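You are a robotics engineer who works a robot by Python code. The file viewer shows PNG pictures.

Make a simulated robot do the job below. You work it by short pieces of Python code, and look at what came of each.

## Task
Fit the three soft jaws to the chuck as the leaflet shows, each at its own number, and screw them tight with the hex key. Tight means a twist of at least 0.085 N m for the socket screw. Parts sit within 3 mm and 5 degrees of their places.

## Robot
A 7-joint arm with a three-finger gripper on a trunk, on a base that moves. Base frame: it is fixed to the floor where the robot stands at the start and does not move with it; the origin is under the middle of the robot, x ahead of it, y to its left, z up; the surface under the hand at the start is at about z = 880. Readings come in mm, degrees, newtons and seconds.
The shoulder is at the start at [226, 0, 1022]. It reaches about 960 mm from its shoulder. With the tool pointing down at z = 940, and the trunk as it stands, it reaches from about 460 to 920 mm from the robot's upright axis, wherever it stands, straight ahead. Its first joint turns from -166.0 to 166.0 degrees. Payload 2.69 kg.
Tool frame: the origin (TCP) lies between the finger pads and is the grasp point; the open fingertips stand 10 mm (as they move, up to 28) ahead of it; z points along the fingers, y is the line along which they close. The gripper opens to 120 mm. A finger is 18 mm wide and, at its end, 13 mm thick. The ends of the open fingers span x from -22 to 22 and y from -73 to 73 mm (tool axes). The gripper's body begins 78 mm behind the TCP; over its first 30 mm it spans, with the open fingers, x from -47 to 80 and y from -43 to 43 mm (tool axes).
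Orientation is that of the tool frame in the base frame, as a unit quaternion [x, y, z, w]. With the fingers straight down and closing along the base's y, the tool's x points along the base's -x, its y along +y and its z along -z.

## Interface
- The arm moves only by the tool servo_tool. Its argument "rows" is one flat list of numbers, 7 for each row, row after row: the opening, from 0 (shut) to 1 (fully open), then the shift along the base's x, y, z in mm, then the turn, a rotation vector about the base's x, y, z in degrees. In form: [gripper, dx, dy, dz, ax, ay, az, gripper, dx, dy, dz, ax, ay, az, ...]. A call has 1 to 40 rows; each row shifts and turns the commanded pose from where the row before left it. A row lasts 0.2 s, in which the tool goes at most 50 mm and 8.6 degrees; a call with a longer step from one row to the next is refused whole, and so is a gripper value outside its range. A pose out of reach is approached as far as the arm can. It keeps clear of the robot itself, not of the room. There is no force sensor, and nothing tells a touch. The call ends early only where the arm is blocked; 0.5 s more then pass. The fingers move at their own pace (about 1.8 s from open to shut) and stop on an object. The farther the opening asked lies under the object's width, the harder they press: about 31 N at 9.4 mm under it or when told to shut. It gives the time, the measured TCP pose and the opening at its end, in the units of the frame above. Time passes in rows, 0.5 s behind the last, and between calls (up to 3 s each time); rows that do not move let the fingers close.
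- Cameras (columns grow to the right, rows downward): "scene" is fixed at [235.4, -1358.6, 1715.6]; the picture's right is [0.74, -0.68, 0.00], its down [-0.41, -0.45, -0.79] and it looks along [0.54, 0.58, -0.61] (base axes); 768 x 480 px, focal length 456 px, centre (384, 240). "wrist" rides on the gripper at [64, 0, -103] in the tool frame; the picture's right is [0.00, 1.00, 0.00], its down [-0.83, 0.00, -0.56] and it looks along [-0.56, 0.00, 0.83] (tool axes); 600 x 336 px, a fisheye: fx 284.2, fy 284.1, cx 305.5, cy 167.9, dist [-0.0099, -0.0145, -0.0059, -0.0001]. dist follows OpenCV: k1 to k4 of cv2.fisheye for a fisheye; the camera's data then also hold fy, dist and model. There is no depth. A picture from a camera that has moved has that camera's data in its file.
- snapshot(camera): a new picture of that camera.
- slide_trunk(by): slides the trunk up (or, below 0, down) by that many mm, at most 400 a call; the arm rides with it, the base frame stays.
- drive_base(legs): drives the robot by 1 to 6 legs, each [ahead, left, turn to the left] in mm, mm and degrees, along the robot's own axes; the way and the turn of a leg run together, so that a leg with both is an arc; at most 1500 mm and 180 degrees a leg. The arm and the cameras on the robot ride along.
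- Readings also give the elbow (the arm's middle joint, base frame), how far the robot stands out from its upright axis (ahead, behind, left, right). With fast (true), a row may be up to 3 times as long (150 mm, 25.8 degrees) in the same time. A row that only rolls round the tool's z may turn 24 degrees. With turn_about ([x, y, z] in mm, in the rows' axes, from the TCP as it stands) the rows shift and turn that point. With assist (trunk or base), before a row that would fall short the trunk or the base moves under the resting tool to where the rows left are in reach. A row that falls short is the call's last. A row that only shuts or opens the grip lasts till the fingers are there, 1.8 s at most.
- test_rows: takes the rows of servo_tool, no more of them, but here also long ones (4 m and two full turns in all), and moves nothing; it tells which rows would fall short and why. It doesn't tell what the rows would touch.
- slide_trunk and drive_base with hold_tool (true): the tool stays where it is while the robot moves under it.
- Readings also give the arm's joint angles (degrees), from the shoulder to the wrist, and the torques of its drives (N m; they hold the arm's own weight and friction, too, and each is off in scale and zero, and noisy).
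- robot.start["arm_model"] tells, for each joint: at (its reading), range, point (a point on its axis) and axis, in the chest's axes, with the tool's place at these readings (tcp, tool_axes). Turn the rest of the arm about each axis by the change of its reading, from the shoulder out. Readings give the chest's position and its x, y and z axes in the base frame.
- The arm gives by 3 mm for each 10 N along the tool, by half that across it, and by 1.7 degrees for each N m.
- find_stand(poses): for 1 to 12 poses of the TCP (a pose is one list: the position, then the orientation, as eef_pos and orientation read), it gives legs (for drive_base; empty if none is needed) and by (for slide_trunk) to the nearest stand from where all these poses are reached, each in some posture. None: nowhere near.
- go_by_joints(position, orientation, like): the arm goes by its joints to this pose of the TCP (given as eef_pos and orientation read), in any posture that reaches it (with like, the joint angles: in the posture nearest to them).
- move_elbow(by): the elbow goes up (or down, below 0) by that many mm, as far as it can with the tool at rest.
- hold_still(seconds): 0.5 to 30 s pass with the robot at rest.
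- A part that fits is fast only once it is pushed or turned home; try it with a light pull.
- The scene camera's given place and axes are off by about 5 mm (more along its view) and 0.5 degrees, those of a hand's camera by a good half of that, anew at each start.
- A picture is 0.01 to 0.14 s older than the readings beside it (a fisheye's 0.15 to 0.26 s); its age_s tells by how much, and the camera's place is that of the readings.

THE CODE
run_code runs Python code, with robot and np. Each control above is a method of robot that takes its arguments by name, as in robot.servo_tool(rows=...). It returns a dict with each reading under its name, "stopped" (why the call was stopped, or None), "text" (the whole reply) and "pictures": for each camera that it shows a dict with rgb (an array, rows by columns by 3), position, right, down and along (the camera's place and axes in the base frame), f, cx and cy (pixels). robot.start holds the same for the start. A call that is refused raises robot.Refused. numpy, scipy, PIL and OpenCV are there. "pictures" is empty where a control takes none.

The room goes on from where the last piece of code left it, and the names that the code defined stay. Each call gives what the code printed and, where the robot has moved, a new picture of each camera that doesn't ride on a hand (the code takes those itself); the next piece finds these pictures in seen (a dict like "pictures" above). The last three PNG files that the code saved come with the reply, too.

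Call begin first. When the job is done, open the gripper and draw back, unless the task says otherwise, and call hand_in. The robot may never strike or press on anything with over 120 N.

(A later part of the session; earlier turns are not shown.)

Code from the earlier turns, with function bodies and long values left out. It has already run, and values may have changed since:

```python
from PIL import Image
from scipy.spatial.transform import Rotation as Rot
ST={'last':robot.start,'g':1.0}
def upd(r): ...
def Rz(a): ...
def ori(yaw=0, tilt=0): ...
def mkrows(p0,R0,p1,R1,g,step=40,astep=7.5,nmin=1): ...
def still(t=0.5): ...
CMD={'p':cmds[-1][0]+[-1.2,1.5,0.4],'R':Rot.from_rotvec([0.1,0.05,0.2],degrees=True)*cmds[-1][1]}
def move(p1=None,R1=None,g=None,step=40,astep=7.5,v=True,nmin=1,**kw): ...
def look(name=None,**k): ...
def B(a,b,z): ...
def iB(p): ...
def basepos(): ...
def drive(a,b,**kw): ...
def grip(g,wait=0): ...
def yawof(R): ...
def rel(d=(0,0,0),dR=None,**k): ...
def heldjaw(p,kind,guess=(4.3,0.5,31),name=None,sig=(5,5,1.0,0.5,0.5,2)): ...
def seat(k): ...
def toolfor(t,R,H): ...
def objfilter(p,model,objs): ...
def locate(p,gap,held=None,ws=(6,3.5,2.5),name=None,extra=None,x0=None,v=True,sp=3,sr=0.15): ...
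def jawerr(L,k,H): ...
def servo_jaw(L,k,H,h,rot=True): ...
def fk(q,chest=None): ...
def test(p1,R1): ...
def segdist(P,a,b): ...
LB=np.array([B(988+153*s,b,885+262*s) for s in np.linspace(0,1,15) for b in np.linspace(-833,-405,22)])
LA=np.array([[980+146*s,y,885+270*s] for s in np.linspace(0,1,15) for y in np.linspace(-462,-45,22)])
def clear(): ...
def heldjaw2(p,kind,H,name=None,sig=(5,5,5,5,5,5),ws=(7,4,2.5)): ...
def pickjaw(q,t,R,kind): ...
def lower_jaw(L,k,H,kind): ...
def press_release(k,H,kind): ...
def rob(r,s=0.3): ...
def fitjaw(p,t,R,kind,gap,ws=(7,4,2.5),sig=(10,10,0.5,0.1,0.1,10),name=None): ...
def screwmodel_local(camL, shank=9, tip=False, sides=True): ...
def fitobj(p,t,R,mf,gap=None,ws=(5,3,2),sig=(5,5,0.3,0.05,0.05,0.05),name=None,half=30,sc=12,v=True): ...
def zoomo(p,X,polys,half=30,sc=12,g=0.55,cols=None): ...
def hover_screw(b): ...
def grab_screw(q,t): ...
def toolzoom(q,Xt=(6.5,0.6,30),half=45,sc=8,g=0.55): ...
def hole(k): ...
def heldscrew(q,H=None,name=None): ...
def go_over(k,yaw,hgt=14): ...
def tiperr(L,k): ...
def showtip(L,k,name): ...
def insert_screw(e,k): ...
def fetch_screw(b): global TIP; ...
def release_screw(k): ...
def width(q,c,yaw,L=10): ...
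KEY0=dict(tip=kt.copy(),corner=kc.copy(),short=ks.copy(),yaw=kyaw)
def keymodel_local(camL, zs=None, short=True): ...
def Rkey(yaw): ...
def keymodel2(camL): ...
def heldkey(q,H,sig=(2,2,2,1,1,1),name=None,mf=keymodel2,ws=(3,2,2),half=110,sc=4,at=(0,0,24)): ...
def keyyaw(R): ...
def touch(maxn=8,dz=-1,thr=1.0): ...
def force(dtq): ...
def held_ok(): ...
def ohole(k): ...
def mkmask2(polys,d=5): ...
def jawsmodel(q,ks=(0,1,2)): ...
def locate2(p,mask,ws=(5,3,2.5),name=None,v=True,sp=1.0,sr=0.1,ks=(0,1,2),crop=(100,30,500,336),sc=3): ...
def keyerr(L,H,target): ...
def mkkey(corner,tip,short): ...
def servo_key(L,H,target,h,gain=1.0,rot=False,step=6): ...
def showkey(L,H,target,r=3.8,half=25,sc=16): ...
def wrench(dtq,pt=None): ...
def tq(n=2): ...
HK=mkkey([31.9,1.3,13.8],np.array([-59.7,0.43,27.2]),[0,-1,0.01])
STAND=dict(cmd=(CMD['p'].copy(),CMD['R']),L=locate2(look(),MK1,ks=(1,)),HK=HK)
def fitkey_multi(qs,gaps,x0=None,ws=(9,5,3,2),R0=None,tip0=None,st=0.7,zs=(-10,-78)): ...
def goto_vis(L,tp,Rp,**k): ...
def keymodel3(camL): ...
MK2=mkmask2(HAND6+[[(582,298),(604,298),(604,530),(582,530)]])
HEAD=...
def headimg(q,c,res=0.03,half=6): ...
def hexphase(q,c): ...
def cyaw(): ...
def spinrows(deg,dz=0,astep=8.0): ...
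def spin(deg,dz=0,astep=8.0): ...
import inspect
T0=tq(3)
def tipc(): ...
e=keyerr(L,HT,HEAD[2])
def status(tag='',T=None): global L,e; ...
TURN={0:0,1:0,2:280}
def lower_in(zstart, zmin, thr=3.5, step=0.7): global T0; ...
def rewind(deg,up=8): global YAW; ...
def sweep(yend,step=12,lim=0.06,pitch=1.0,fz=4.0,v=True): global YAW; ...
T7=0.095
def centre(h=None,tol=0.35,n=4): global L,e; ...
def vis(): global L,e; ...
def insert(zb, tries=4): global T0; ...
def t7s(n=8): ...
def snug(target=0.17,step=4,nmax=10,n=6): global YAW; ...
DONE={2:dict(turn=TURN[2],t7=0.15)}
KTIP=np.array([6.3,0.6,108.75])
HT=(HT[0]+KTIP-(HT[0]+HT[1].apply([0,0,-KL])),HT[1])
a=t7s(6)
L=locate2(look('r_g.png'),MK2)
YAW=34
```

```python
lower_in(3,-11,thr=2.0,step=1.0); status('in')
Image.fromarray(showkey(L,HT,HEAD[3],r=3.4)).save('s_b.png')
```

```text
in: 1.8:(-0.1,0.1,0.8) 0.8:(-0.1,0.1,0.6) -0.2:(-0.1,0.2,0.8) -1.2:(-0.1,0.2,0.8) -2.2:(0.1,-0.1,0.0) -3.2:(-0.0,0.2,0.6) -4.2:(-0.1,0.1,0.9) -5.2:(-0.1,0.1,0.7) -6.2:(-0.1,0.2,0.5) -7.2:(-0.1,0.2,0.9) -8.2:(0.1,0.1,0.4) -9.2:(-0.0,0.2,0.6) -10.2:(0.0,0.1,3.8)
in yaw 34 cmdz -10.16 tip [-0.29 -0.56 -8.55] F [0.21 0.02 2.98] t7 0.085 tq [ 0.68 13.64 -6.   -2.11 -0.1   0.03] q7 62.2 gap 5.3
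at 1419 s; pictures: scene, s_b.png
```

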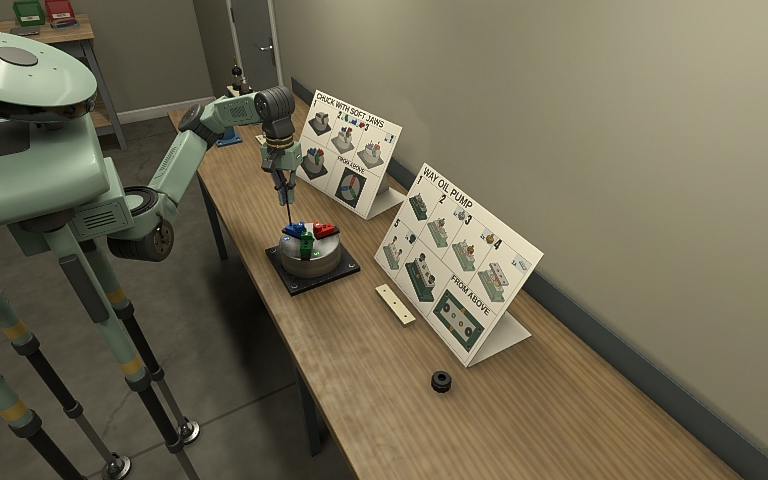

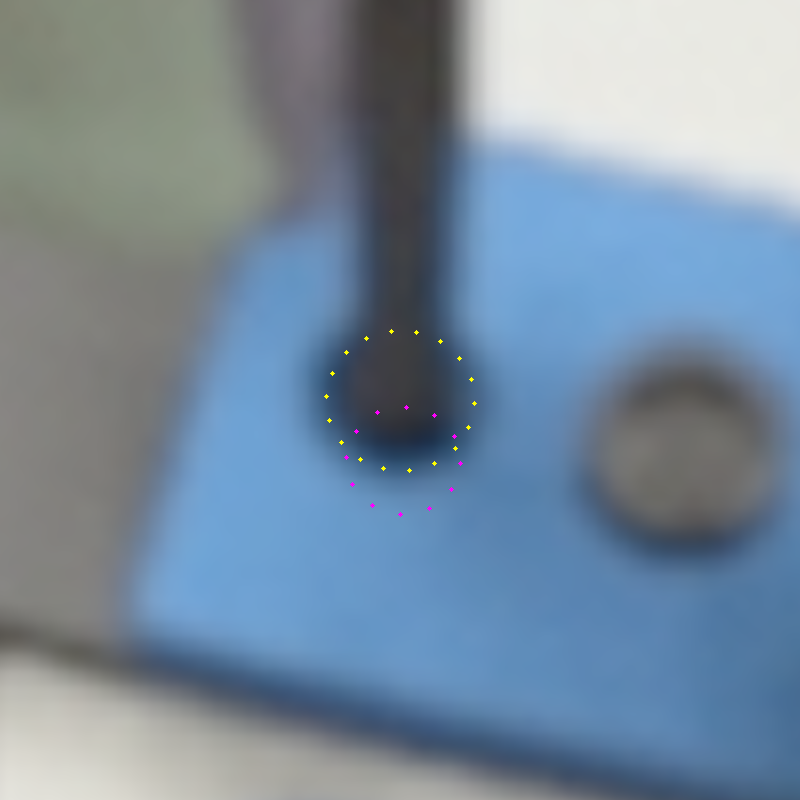

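```python
rel([0,0,0.8],v=False)
hd=Rz(34).apply([1,0,0]); axl=np.cross([0,0,1],hd)
for i in range(3):
    piv=CMD['p']+CMD['R'].apply(KTIP-[0,0,4]); dR=Rot.from_rotvec(3*axl,degrees=True)
    move(piv+dR.apply(CMD['p']-piv),dR*CMD['R'],astep=1.0,v=False); held_ok()
    vis(); print(i,iB(e),wrench(tq(2)-T0,tipc()),ST['last']['joint torques'])
h=heldkey(L,HT,sig=(0.7,1,0.5,1,1,1),mf=keymodel3)
Image.fromarray(showkey(L,HT,HEAD[3],r=3.4)).save('s_c.png')
```

```text
0 [-0.59  0.08 -8.5 ] [-0.11  0.08 -0.42] [0.6, 14.18, -7.1, -2.89, -0.03, -0.03, 0.12]
1 [-0.73 -0.3  -8.62] [ 0.26 -0.03  1.94] [0.55, 14.15, -6.32, -2.12, -0.06, 0.05, 0.11]
2 [-1.07 -0.53 -8.38] [0.75 0.38 2.83] [0.86, 14.29, -6.08, -1.58, -0.16, -0.03, 0.11]
fit dx [-0.6  -0.5  -0.24 -0.39 -0.22 -0.26] med 0.11 mean -0.12 69
corner [ 5.95  0.75 15.91] axis [   0.66    0.03 -100.  ] short [-100.     -0.05   -0.66] tip [  5.34   0.73 108.51]
at 1427 s; pictures: scene, s_c.png
```

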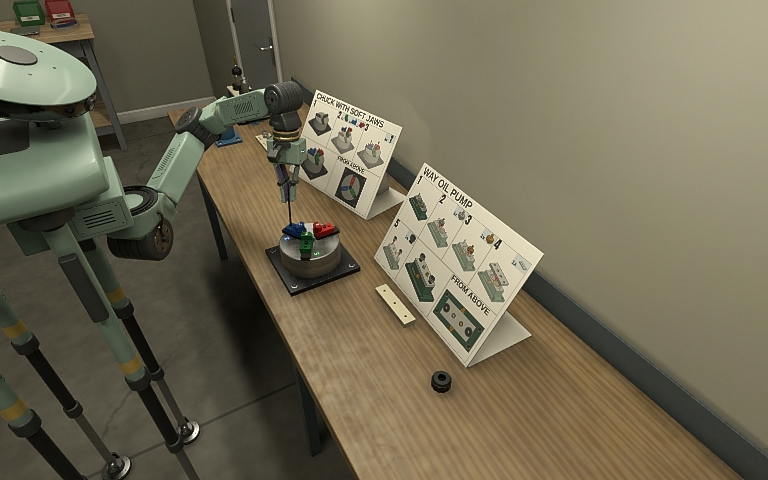

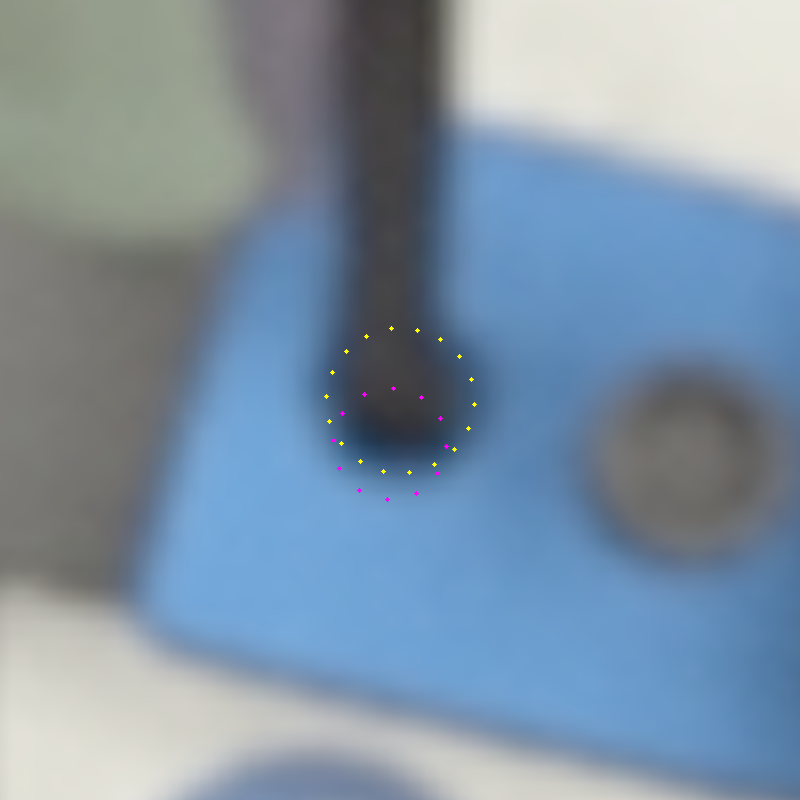

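```python
tt,Rt=L['tool']; KS0=(tt+Rt.apply(HT[0]),Rt*HT[1])
rel([0,0,0.6],v=False)
for g in (0.04,0.08,0.12):
    r=grip(g,wait=2); print(r['finger_gap'])
still(1.0)
p1=look('s_d.png')
```

```text
5.3
9.8
14.0
at 1431 s; pictures: scene, s_d.png
```

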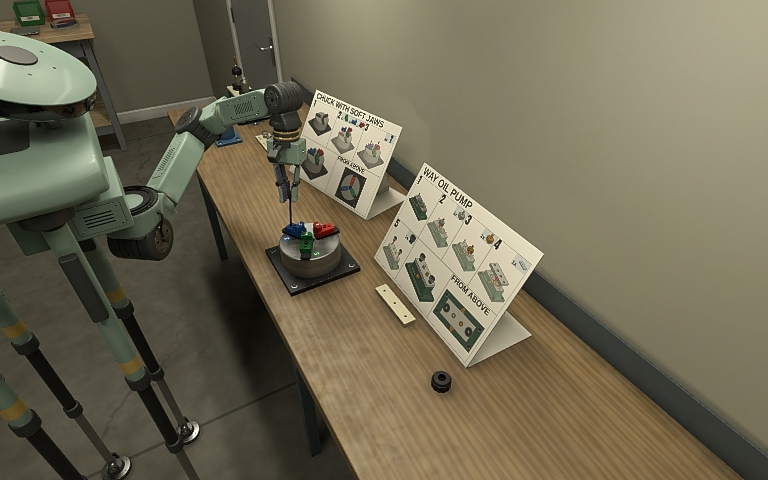

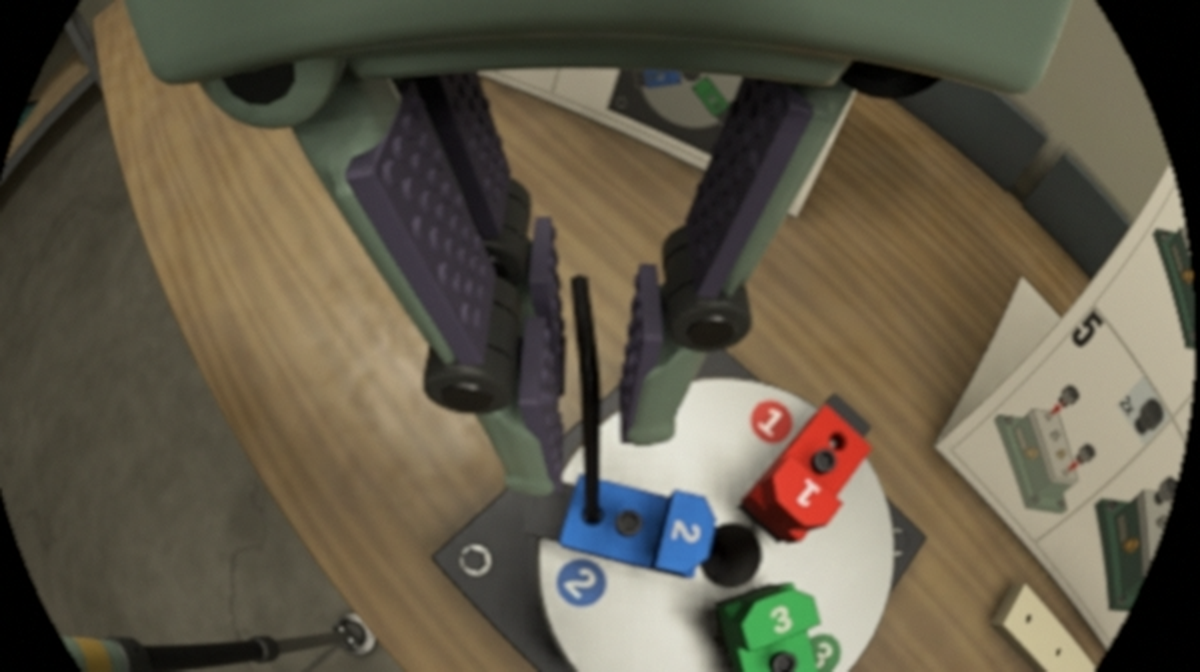

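```python
grip(0.3,wait=2); grip(1.0,wait=2); still(0.5)
qa=locate(look('s_e.png'),120)
rel([0,0,45],step=10,v=False)
# second view: same heading moved sideways, tool upright
move(ohole(1)+[0,0,135]+Rz(75).apply([-15,0,0]),ori(75,0),step=12,v=False)
qb=locate(look('s_f.png'),120)
tK,RK,ims=fitkey_multi([qa,qb],[120,120],R0=Rot.from_rotvec(3*axl,degrees=True)*Rz(0)*KS0[1],tip0=ohole(1)+[0,0,-8.3]-0.7*hd)
Image.fromarray(np.hstack(ims)).save('s_g.png')
```

```text
locate dx [ 0.16  1.01  0.86 -0.11  0.04  0.03] med 0.12 126
locate dx [ 0.57 -0.03  0.47 -0.01  0.02  0.01] med 0.1 111
x [-0.15  0.14  0.74 -0.22  2.45  5.84] med 0.1 corner [ 822.03 -276.1  1064.98] axis [16.18 18.61 96.91] short [ 61.25  75.11 -24.64]
at 1439 s; pictures: scene, s_e.png, s_f.png, s_g.png
```

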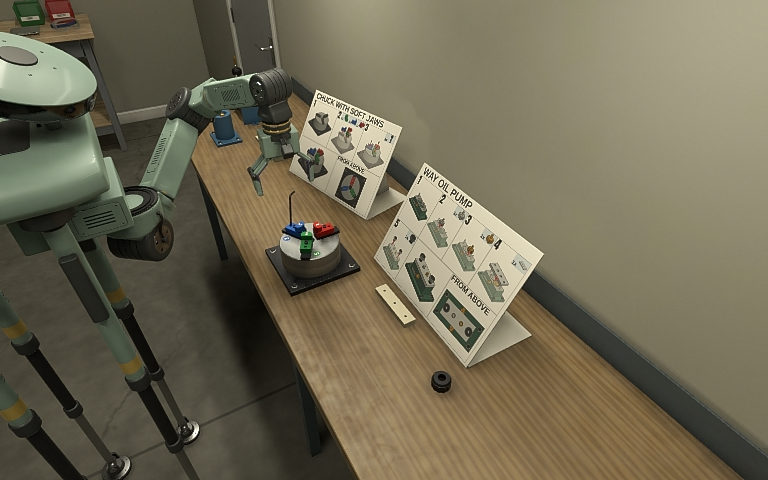

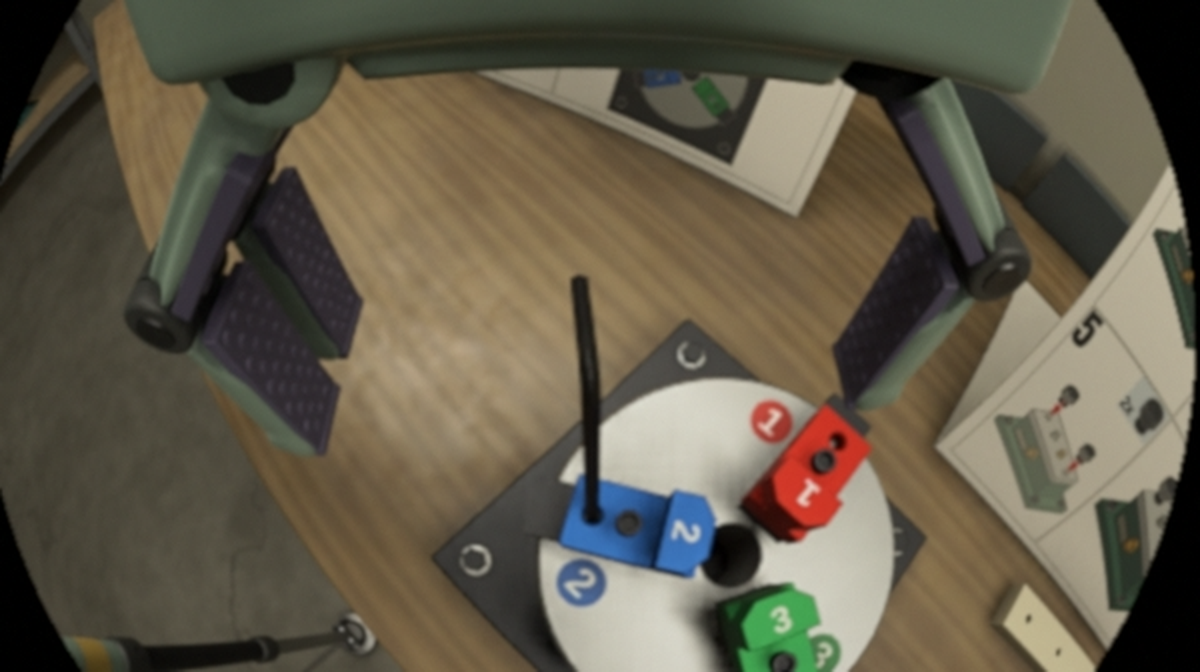

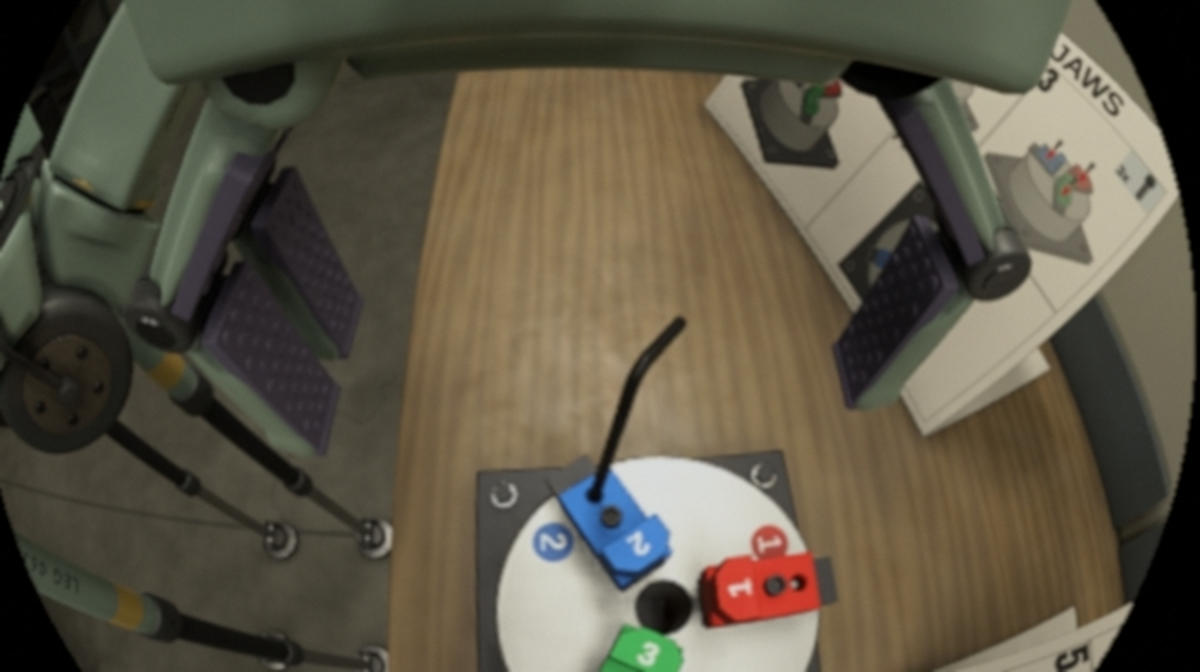

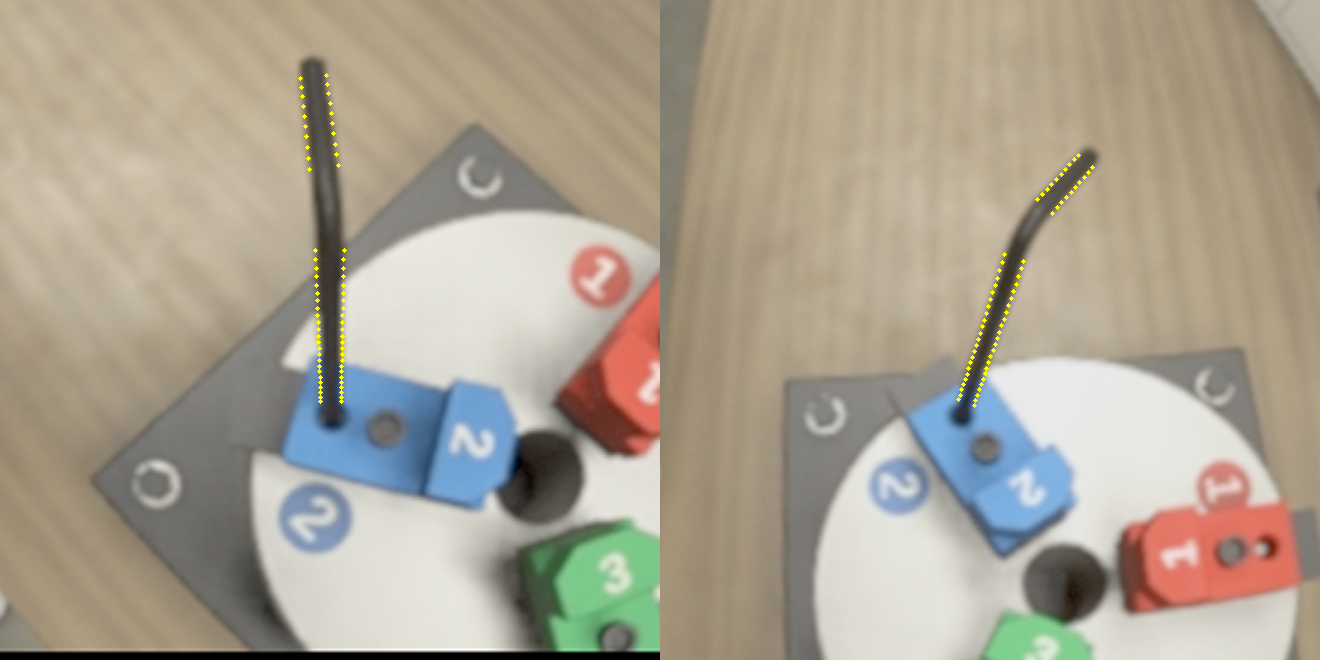

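```python
def levelgrip(tK,RK,theta=0,xc=32,zk=20.3,yk=0.9):
    kx,ky,kz=RK.as_matrix().T
    Y=-(np.cos(np.radians(30))*kx-np.sin(np.radians(30))*ky); X=kz; Z=np.cross(X,Y)
    R=Rot.from_matrix(np.stack([X,Y,Z],1))*Rot.from_rotvec([0,-theta,0],degrees=True)
    gp=tK-xc*kz
    return gp-R.apply([0,yk,zk]),R
def testpath(P):
    rows=[]; p,R=CMD['p'],CMD['R']
    for p1,R1 in P: rows+=mkrows(p,R,p1,R1,ST['g'],100,20); p,R=p1,R1
    return robot.test_rows(rows=[float(x) for r in rows for x in r])['text']
for th in (0,5):
    pg,Rg=levelgrip(tK,RK,th); print(th,iB(pg),[iB(v) for v in Rg.as_matrix().T])
    P=[(B(800,-250,1190),ori(40,0)),(B(770,-150,1200),ori(-45,20)),(B(770,-150,1170),ori(-81,55)),(pg-Rg.apply([0,0,70])+[0,0,60],Rg),(pg-Rg.apply([0,0,70]),Rg),(pg,Rg)]
    print(testpath(P))
print(robot.find_stand(poses=[[*map(float,pg),*map(float,Rg.as_quat())]]))
print(ST['last']['joint angles'],basepos())
for j in robot.start['arm_model']['joints'] if isinstance(robot.start['arm_model'],dict) and 'joints' in robot.start['arm_model'] else [robot.start['arm_model']]: print(j)
```

```text
0 [ 810.29 -262.99 1031.41] [array([0.16, 0.19, 0.97]), array([-0.92, -0.33,  0.22]), array([ 0.36, -0.92,  0.12])]
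would fall short: row 2, 3, 10, 11, 12, 13, 14, 15, 16, 17, 18, 19, 20, 21 (row 2: joint 2, 6 at its end (1 is at the shoulder); short by 13.0 mm and 4.0 degrees; another posture of the arm reaches the last pose; with assist the robot looks for a place from which the rows are in reach)
5 [ 810.61 -262.73 1033.13] [array([0.19, 0.1 , 0.98]), array([-0.92, -0.33,  0.22]), array([ 0.35, -0.94,  0.03])]
would fall short: row 2, 3, 10, 11, 12, 13, 14, 15, 16, 17, 18, 19, 20, 21 (row 2: joint 2, 6 at its end (1 is at the shoulder); short by 13.0 mm and 4.0 degrees; another posture of the arm reaches the last pose; with assist the robot looks for a place from which the rows are in reach)
{'stopped': None, 'text': 'legs: []\nby: 0.0', 'legs': [], 'by': 0.0, 'pictures': {}}
[-50.8, 120.5, 56.5, 106.2, 49.2, 108.2, 23.8] (array([ 233.28, -227.92]), -10.9)
{'at': [-62.23, 104.95, 67.96, 107.89, 68.27, 105.41, 128.45], 'range': [[-164.0, 164.0], [-66.0, 124.0], [-147.0, 147.0], [2.0, 147.0], [-164.0, 164.0], [-115.0, 115.0], [-172.0, 172.0]], 'point': [[100.0, 0.0, 100.0], [100.0, 0.0, 0.0], [148.6, 92.3, 27.9], [289.4, 289.5, 105.6], [381.9, 225.6, 148.8], [528.7, 40.8, 213.9], [528.7, 40.8, 143.9]], 'axis': [[0.0, 0.0, -1.0], [0.8849, -0.4659, 0.0], [0.4501, 0.8549, 0.2579], [0.4434, 0.0368, -0.8956], [0.5994, -0.7551, 0.2657], [0.7832, 0.6217, -0.0001], [0.0, -0.0001, -1.0]], 'slides': [False, False, False, False, False, False, False], 'tcp': [528.7, 40.8, -21.5], 'tool_axes': [[-1.0, 0.0001, 0.0], [0.0001, 1.0, -0.0001], [0.0, -0.0001, -1.0]]}
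at 1439 s; pictures: scene
```

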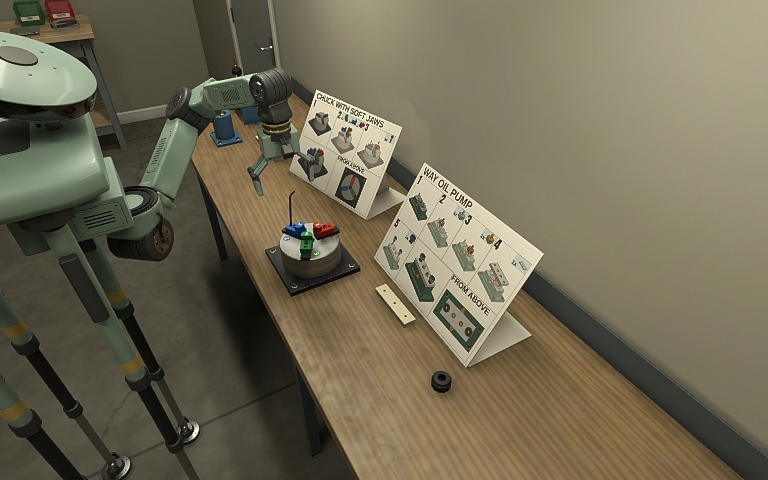

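```python
def testpath_b(P,a,b):
    d=B(a,b,0)-B(*basepos()[0],0)
    return testpath([(CMD['p']-d,CMD['R'])]+[(p-d,R) for p,R in P])
for th in (0,6):
  pg,Rg=levelgrip(tK,RK,th)
  for ab in ((196,-220),(160,-220),(160,-280),(130,-250)):
    P=[(B(790,-200,1125),ori(60,0)),(B(780,-150,1125),ori(0,10)),(B(780,-150,1125),ori(-50,35)),(B(775,-160,1110),ori(-75,65)),(pg-Rg.apply([0,0,80])+[0,0,30],Rg),(pg-Rg.apply([0,0,70]),Rg),(pg,Rg)]
    print(th,ab,testpath_b(P,*ab)[:260])
```

```text
0 (196, -220) would fall short: row 12, 13, 14, 15, 16, 17, 18, 19, 20, 21, 22, 23 (row 12: joint 6, 7 at its end (1 is at the shoulder); short by 6.0 mm and 13.0 degrees; another posture of the arm reaches the last pose; with assist the robot looks for a place from which t
0 (160, -220) would fall short: row 12, 13, 14, 15, 16, 17, 18, 19, 20, 21, 22, 23 (row 12: joint 6, 7 at its end (1 is at the shoulder); short by 9.0 mm and 20.0 degrees; another posture of the arm reaches the last pose; with assist the robot looks for a place from which t
0 (160, -280) would fall short: row 11, 12, 13, 14, 15, 16, 17, 18, 19, 20, 21, 22, 23 (row 11: joint 6, 7 at its end (1 is at the shoulder); short by 8.0 mm and 18.0 degrees; another posture of the arm reaches the last pose; with assist the robot looks for a place from whi
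0 (130, -250) would fall short: row 12, 13, 14, 15, 16, 17, 18, 19, 20, 21, 22, 23, 24 (row 12: joint 6, 7 at its end (1 is at the shoulder); short by 5.0 mm and 13.0 degrees; another posture of the arm reaches the last pose; with assist the robot looks for a place from whi
6 (196, -220) would fall short: row 12, 13, 14, 15, 16, 17, 18, 19, 20, 21, 22, 23 (row 12: joint 6, 7 at its end (1 is at the shoulder); short by 6.0 mm and 13.0 degrees; another posture of the arm reaches the last pose; with assist the robot looks for a place from which t
6 (160, -220) would fall short: row 12, 13, 14, 15, 16, 17, 18, 19, 20, 21, 22, 23 (row 12: joint 6, 7 at its end (1 is at the shoulder); short by 9.0 mm and 20.0 degrees; another posture of the arm reaches the last pose; with assist the robot looks for a place from which t
6 (160, -280) would fall short: row 11, 12, 13, 14, 15, 16, 17, 18, 19, 20, 21, 22, 23 (row 11: joint 6, 7 at its end (1 is at the shoulder); short by 8.0 mm and 18.0 degrees; another posture of the arm reaches the last pose; with assist the robot looks for a place from whi
6 (130, -250) would fall short: row 12, 13, 14, 15, 16, 17, 18, 19, 20, 21, 22, 23, 24 (row 12: joint 6, 7 at its end (1 is at the shoulder); short by 5.0 mm and 13.0 degrees; another posture of the arm reaches the last pose; with assist the robot looks for a place from whi
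at 1439 s; pictures: scene
```

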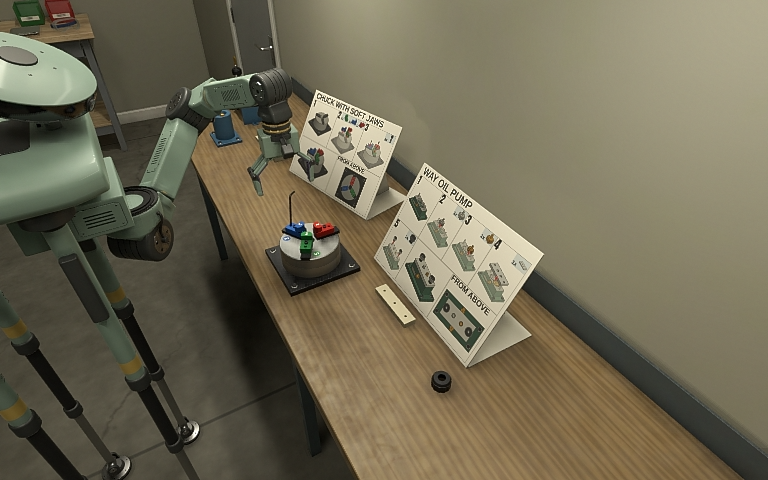

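```python
for th in (0,6):
  pg,Rg=levelgrip(tK,RK,th)
  for ab in ((233,-228),(196,-220),(160,-220),(160,-280)):
    P=[(B(790,-200,1125),ori(90,-10)),(B(780,-180,1110),ori(97,-55)),(pg-Rg.apply([0,0,80])+[0,0,30],Rg),(pg-Rg.apply([0,0,70]),Rg),(pg,Rg)]
    print(th,ab,testpath_b(P,*ab)[:260])
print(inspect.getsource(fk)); print(LA,LB)
```

```text
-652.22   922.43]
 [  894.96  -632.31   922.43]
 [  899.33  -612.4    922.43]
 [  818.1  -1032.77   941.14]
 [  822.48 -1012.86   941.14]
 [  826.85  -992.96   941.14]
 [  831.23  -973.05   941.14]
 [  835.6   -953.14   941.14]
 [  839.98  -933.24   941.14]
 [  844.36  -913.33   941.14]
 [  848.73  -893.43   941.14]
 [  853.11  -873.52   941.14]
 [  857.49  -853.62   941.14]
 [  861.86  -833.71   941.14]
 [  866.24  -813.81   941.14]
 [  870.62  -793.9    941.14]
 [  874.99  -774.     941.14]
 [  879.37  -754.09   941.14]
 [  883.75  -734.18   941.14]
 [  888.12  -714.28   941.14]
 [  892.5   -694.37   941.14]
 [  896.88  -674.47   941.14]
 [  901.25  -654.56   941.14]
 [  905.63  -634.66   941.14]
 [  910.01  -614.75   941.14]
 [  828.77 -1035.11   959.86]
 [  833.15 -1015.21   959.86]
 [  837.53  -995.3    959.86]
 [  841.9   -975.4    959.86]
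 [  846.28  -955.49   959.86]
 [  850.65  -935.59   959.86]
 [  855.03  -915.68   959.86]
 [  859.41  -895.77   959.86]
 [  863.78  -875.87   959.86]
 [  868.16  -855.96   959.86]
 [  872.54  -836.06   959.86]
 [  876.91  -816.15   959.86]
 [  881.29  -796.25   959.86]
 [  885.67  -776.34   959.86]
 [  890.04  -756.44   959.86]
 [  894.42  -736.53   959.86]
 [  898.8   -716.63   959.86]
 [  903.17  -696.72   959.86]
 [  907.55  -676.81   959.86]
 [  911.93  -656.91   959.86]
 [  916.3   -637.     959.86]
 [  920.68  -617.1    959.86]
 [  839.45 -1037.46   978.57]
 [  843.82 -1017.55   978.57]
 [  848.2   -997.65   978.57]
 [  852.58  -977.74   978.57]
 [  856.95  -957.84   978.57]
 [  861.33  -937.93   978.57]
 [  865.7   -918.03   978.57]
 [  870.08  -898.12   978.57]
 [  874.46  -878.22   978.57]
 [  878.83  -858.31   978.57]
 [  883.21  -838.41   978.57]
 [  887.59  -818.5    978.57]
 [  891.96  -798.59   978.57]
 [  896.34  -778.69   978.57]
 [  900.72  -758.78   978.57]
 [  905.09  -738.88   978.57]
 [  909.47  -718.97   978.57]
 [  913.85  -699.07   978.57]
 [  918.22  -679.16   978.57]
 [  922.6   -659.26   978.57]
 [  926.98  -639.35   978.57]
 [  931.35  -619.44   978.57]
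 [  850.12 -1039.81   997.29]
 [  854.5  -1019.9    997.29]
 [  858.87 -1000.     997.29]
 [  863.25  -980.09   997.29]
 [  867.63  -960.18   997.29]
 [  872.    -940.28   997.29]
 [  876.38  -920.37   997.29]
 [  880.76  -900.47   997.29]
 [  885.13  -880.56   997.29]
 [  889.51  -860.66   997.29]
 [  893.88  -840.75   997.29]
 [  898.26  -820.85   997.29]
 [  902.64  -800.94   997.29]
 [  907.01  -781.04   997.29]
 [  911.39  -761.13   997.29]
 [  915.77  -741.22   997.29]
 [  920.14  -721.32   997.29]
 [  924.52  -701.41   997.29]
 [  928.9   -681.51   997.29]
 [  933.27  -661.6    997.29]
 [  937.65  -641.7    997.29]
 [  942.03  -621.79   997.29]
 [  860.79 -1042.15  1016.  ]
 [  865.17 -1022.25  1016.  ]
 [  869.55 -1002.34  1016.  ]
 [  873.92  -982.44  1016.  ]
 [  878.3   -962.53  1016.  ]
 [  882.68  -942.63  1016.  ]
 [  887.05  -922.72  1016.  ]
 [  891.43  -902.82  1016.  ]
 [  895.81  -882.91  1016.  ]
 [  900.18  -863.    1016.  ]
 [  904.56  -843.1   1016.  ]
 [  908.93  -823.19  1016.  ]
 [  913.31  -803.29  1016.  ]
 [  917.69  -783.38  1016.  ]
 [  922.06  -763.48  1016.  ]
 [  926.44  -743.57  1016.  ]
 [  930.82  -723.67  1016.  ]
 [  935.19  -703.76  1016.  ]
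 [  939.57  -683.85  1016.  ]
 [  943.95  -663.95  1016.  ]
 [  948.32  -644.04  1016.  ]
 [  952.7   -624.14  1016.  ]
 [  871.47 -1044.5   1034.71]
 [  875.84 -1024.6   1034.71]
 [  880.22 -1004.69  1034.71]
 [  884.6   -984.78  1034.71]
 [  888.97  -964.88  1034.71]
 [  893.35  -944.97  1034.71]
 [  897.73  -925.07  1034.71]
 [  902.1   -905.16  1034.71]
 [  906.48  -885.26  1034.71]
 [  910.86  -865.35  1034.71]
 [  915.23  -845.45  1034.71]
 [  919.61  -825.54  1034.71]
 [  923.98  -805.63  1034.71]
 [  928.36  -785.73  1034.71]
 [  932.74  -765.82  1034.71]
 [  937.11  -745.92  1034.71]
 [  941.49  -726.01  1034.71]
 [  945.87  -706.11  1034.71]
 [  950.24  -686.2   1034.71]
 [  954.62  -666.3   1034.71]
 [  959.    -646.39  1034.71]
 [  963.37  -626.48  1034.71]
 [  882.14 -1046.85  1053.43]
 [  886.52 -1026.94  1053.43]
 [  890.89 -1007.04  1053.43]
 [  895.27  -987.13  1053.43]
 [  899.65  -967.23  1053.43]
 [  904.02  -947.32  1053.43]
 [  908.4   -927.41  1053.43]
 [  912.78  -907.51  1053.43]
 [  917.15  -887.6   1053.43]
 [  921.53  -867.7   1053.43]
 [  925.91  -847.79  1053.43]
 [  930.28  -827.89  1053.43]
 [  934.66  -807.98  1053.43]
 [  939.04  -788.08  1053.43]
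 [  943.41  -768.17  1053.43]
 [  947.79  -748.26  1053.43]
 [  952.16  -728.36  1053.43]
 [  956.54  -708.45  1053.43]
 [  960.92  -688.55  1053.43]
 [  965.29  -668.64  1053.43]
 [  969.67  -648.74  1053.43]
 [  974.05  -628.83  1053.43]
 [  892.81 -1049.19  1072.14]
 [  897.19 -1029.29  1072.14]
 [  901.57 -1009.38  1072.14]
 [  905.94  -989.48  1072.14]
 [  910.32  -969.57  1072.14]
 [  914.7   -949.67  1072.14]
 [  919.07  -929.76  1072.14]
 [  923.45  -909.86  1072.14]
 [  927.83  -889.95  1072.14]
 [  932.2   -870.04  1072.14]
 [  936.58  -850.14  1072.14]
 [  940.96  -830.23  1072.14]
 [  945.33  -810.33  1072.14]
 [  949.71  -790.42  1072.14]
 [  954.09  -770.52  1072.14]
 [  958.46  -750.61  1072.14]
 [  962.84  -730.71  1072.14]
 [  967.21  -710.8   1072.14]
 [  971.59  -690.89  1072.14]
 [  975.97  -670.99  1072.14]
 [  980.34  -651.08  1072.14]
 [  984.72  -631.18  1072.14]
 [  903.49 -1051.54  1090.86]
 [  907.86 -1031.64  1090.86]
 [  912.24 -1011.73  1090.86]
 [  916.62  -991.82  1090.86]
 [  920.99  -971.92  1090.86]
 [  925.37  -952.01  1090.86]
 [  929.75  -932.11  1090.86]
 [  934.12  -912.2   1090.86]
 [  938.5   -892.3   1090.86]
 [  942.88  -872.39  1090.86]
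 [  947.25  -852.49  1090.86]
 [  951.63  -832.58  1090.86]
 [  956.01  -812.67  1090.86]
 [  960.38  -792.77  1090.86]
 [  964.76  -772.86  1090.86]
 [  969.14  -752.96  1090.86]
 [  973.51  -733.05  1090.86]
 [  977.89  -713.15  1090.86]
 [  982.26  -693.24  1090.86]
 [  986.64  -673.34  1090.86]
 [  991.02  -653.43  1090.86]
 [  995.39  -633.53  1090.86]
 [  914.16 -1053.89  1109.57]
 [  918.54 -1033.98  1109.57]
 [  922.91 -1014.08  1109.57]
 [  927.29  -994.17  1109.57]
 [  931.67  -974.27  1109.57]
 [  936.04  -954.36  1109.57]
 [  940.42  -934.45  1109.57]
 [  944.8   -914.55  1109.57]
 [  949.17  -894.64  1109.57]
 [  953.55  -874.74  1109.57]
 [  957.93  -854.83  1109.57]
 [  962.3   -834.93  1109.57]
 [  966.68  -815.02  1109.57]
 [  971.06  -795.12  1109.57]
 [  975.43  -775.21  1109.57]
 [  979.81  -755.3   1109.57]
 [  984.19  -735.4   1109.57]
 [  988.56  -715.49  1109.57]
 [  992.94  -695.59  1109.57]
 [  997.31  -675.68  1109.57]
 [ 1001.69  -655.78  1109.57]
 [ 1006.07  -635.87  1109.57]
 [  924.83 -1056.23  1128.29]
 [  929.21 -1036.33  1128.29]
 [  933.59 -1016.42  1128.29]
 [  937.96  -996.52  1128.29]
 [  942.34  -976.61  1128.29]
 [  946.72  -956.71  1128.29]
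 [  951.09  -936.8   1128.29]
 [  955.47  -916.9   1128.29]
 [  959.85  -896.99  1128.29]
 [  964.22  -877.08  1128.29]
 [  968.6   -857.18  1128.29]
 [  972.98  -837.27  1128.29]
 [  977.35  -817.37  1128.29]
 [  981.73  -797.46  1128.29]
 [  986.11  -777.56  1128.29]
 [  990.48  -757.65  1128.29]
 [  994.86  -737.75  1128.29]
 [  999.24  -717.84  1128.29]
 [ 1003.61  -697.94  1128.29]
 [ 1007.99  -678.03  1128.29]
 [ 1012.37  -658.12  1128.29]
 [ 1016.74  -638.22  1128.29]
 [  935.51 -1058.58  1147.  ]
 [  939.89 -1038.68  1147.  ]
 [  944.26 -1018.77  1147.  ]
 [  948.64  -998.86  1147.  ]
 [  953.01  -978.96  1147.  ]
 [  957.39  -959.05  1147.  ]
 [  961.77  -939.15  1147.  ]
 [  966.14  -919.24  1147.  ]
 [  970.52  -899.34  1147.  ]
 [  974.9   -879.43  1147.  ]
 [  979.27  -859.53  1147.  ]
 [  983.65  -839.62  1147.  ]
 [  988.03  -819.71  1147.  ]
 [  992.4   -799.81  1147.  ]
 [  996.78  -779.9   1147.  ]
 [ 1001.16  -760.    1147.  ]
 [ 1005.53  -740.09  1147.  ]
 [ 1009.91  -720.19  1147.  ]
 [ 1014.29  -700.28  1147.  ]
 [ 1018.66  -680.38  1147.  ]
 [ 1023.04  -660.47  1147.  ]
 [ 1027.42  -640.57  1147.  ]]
at 1439 s; pictures: scene
```

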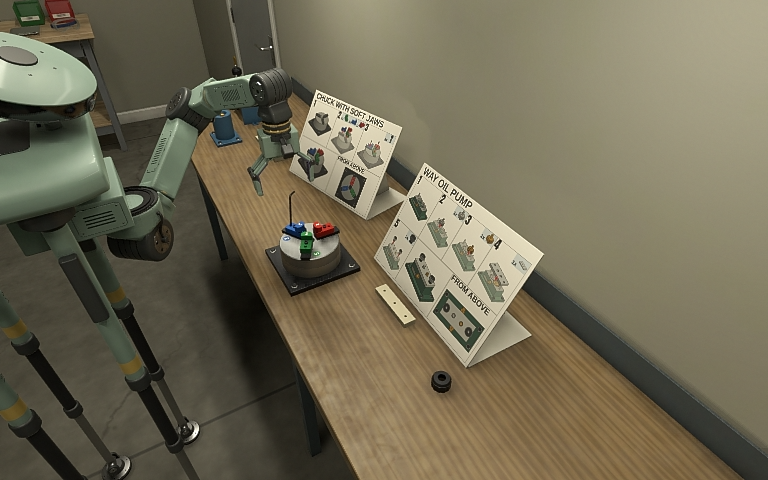

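```python
for th in (0,6):
  pg,Rg=levelgrip(tK,RK,th)
  for ab in ((233,-228),(196,-220),(160,-220),(160,-280)):
    P=[(B(790,-200,1125),ori(90,-10)),(B(780,-180,1110),ori(97,-55)),(pg-Rg.apply([0,0,80])+[0,0,30],Rg),(pg-Rg.apply([0,0,70]),Rg),(pg,Rg)]
    print(th,ab,testpath_b(P,*ab)[:200])
for LL in (LA,LB):
    Q=np.array([iB(p) for p in LL]); print(Q.min(0),Q.max(0))
```

```text
0 (233, -228) every row is in reach
0 (196, -220) every row is in reach
0 (160, -220) every row is in reach
0 (160, -280) every row is in reach
6 (233, -228) every row is in reach
6 (196, -220) every row is in reach
6 (160, -220) every row is in reach
6 (160, -280) every row is in reach
[ 966.8  -240.78  885.  ] [1198.94  197.84 1155.  ]
[ 988. -833.  885.] [1141. -405. 1147.]
at 1439 s; pictures: scene
```

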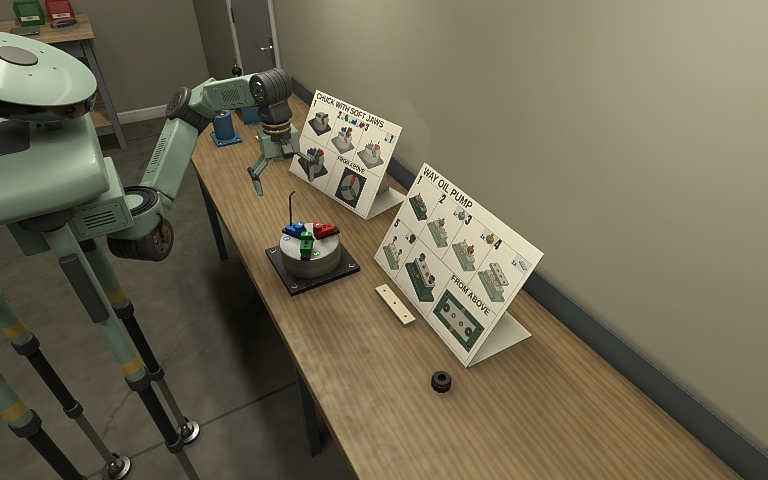

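```python
move(B(800,-190,1125),ori(90,-10),step=20,v=False)
drive(185,-225)
move(B(780,-170,1115),ori(97,-55),step=20,astep=6); clear()
pg,Rg=levelgrip(tK,RK,0)
move(pg-Rg.apply([0,0,80])+[0,0,45],Rg,step=15,astep=5); clear()
P_,_=fk(ST['last']['joint angles']); print([iB(p) for p in P_])
qc=look('s_h.png')
```

```text
base (array([ 187.56, -223.95]), -10.9) stopped None tool [ 749.2  -189.64 1133.9 ] elbow [ 543.92   82.73 1174.2 ] 1441.8
at [ 727.2 -332.7 1115.2] err [1.9  0.83 0.2 ] aerr [-0.13  0.07 -0.  ] gap 119.6 q [-80.8, 81.6, 46.6, 115.6, 48.5, 84.0, 25.5] t 1443.8
elbow [ 484.21  132.62 1000.89] wrist [ 717.14   12.05 1249.99] dist upper/fore/hand [497, 448, 417, 333]
at [ 723.9 -351.6 1067. ] err [ 1.53  0.8  -0.07] aerr [-0.28 -0.13 -0.1 ] gap 119.6 q [-88.4, 44.4, 56.9, 127.9, 49.4, 63.6, 26.9] t 1446.0
elbow [439.84  46.08 783.31] wrist [ 696.03   29.64 1038.16] dist upper/fore/hand [550, 446, 331, 313]
[array([ 409.8 , -219.47, 1127.08]), array([ 409.78, -219.47, 1027.08]), array([ 409.91, -143.88,  949.96]), array([439.84,  46.08, 783.31]), array([534.14,  59.76, 856.98]), array([ 696.03,   29.64, 1038.16]), array([ 721.48,  -35.01, 1046.72]), array([ 781.6 , -187.76, 1066.96])]
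at 1446 s; pictures: scene, s_h.png
```

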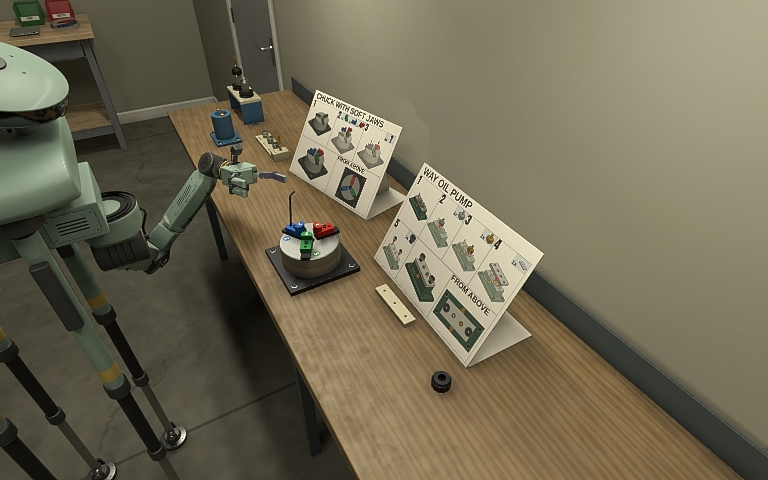

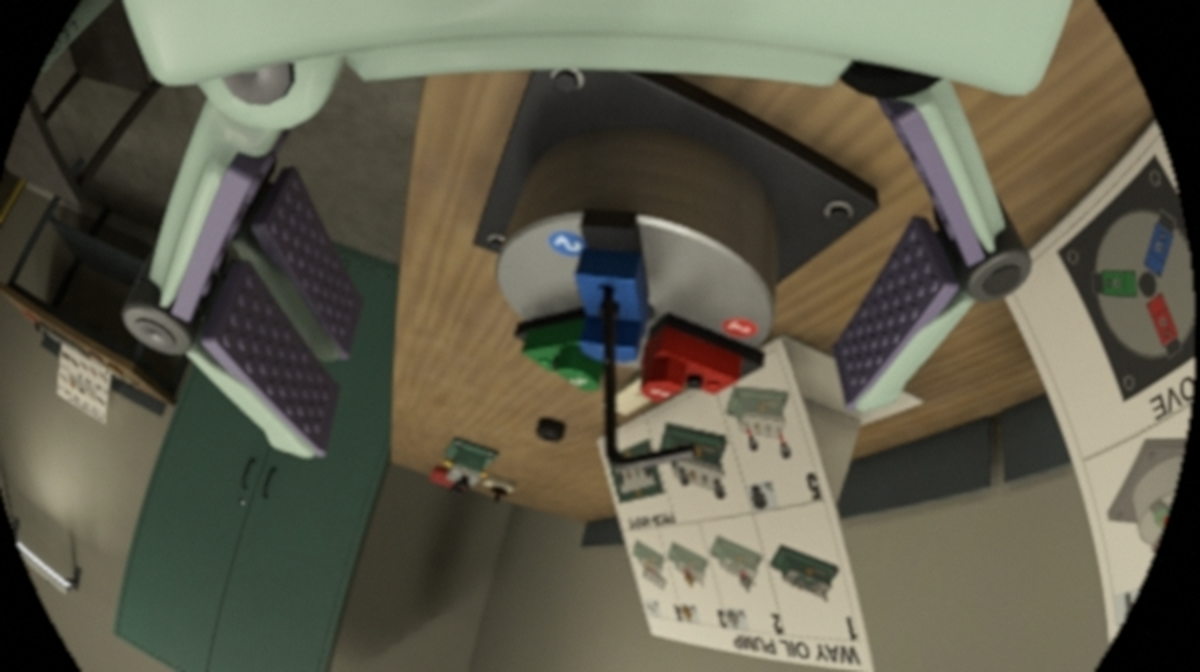

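```python
r=upd(robot.move_elbow(by=200)); print(r['stopped'],r['joint angles']); clear()
def forearm():
    P_,_=fk(ST['last']['joint angles']); Q=np.array([iB(p) for p in P_]); d=[]
    for i,j in ((3,4),(4,5),(5,6),(6,7)):
        S=Q[i]+np.linspace(0,1,30)[:,None]*(Q[j]-Q[i]); d.append(np.hypot(np.maximum(700-S[:,0],0),np.maximum(S[:,2]-880,0)).min().round())
    print('to bench',d,'elbow',Q[3])
forearm()
move(pg-Rg.apply([0,0,60])+[0,0,5],Rg,step=10); forearm()
qc=locate(look('s_i.png'),120,name='s_j.png')
```

```text
None [-103.0, 81.3, 84.1, 127.9, 3.5, 45.3, 70.2]
elbow [356.73 134.93 977.83] wrist [ 697.8    30.6  1038.04] dist upper/fore/hand [616, 506, 330, 310]
to bench [np.float64(253.0), np.float64(156.0), np.float64(158.0), np.float64(166.0)] elbow [356.73 134.93 977.83]
at [ 727.1 -371.3 1028.8] err [ 1.59  0.71 -0.6 ] aerr [-0.21 -0.18 -0.05] gap 119.6 q [-101.3, 78.0, 89.1, 128.8, 7.5, 42.9, 72.9] t 1449.6
to bench [np.float64(230.0), np.float64(118.0), np.float64(120.0), np.float64(129.0)] elbow [368.25 132.37 954.54]
locate dx [ 1.52  1.    0.22  0.07  0.12 -0.2 ] med 0.2 117
at 1450 s; pictures: scene, s_i.png, s_j.png
```

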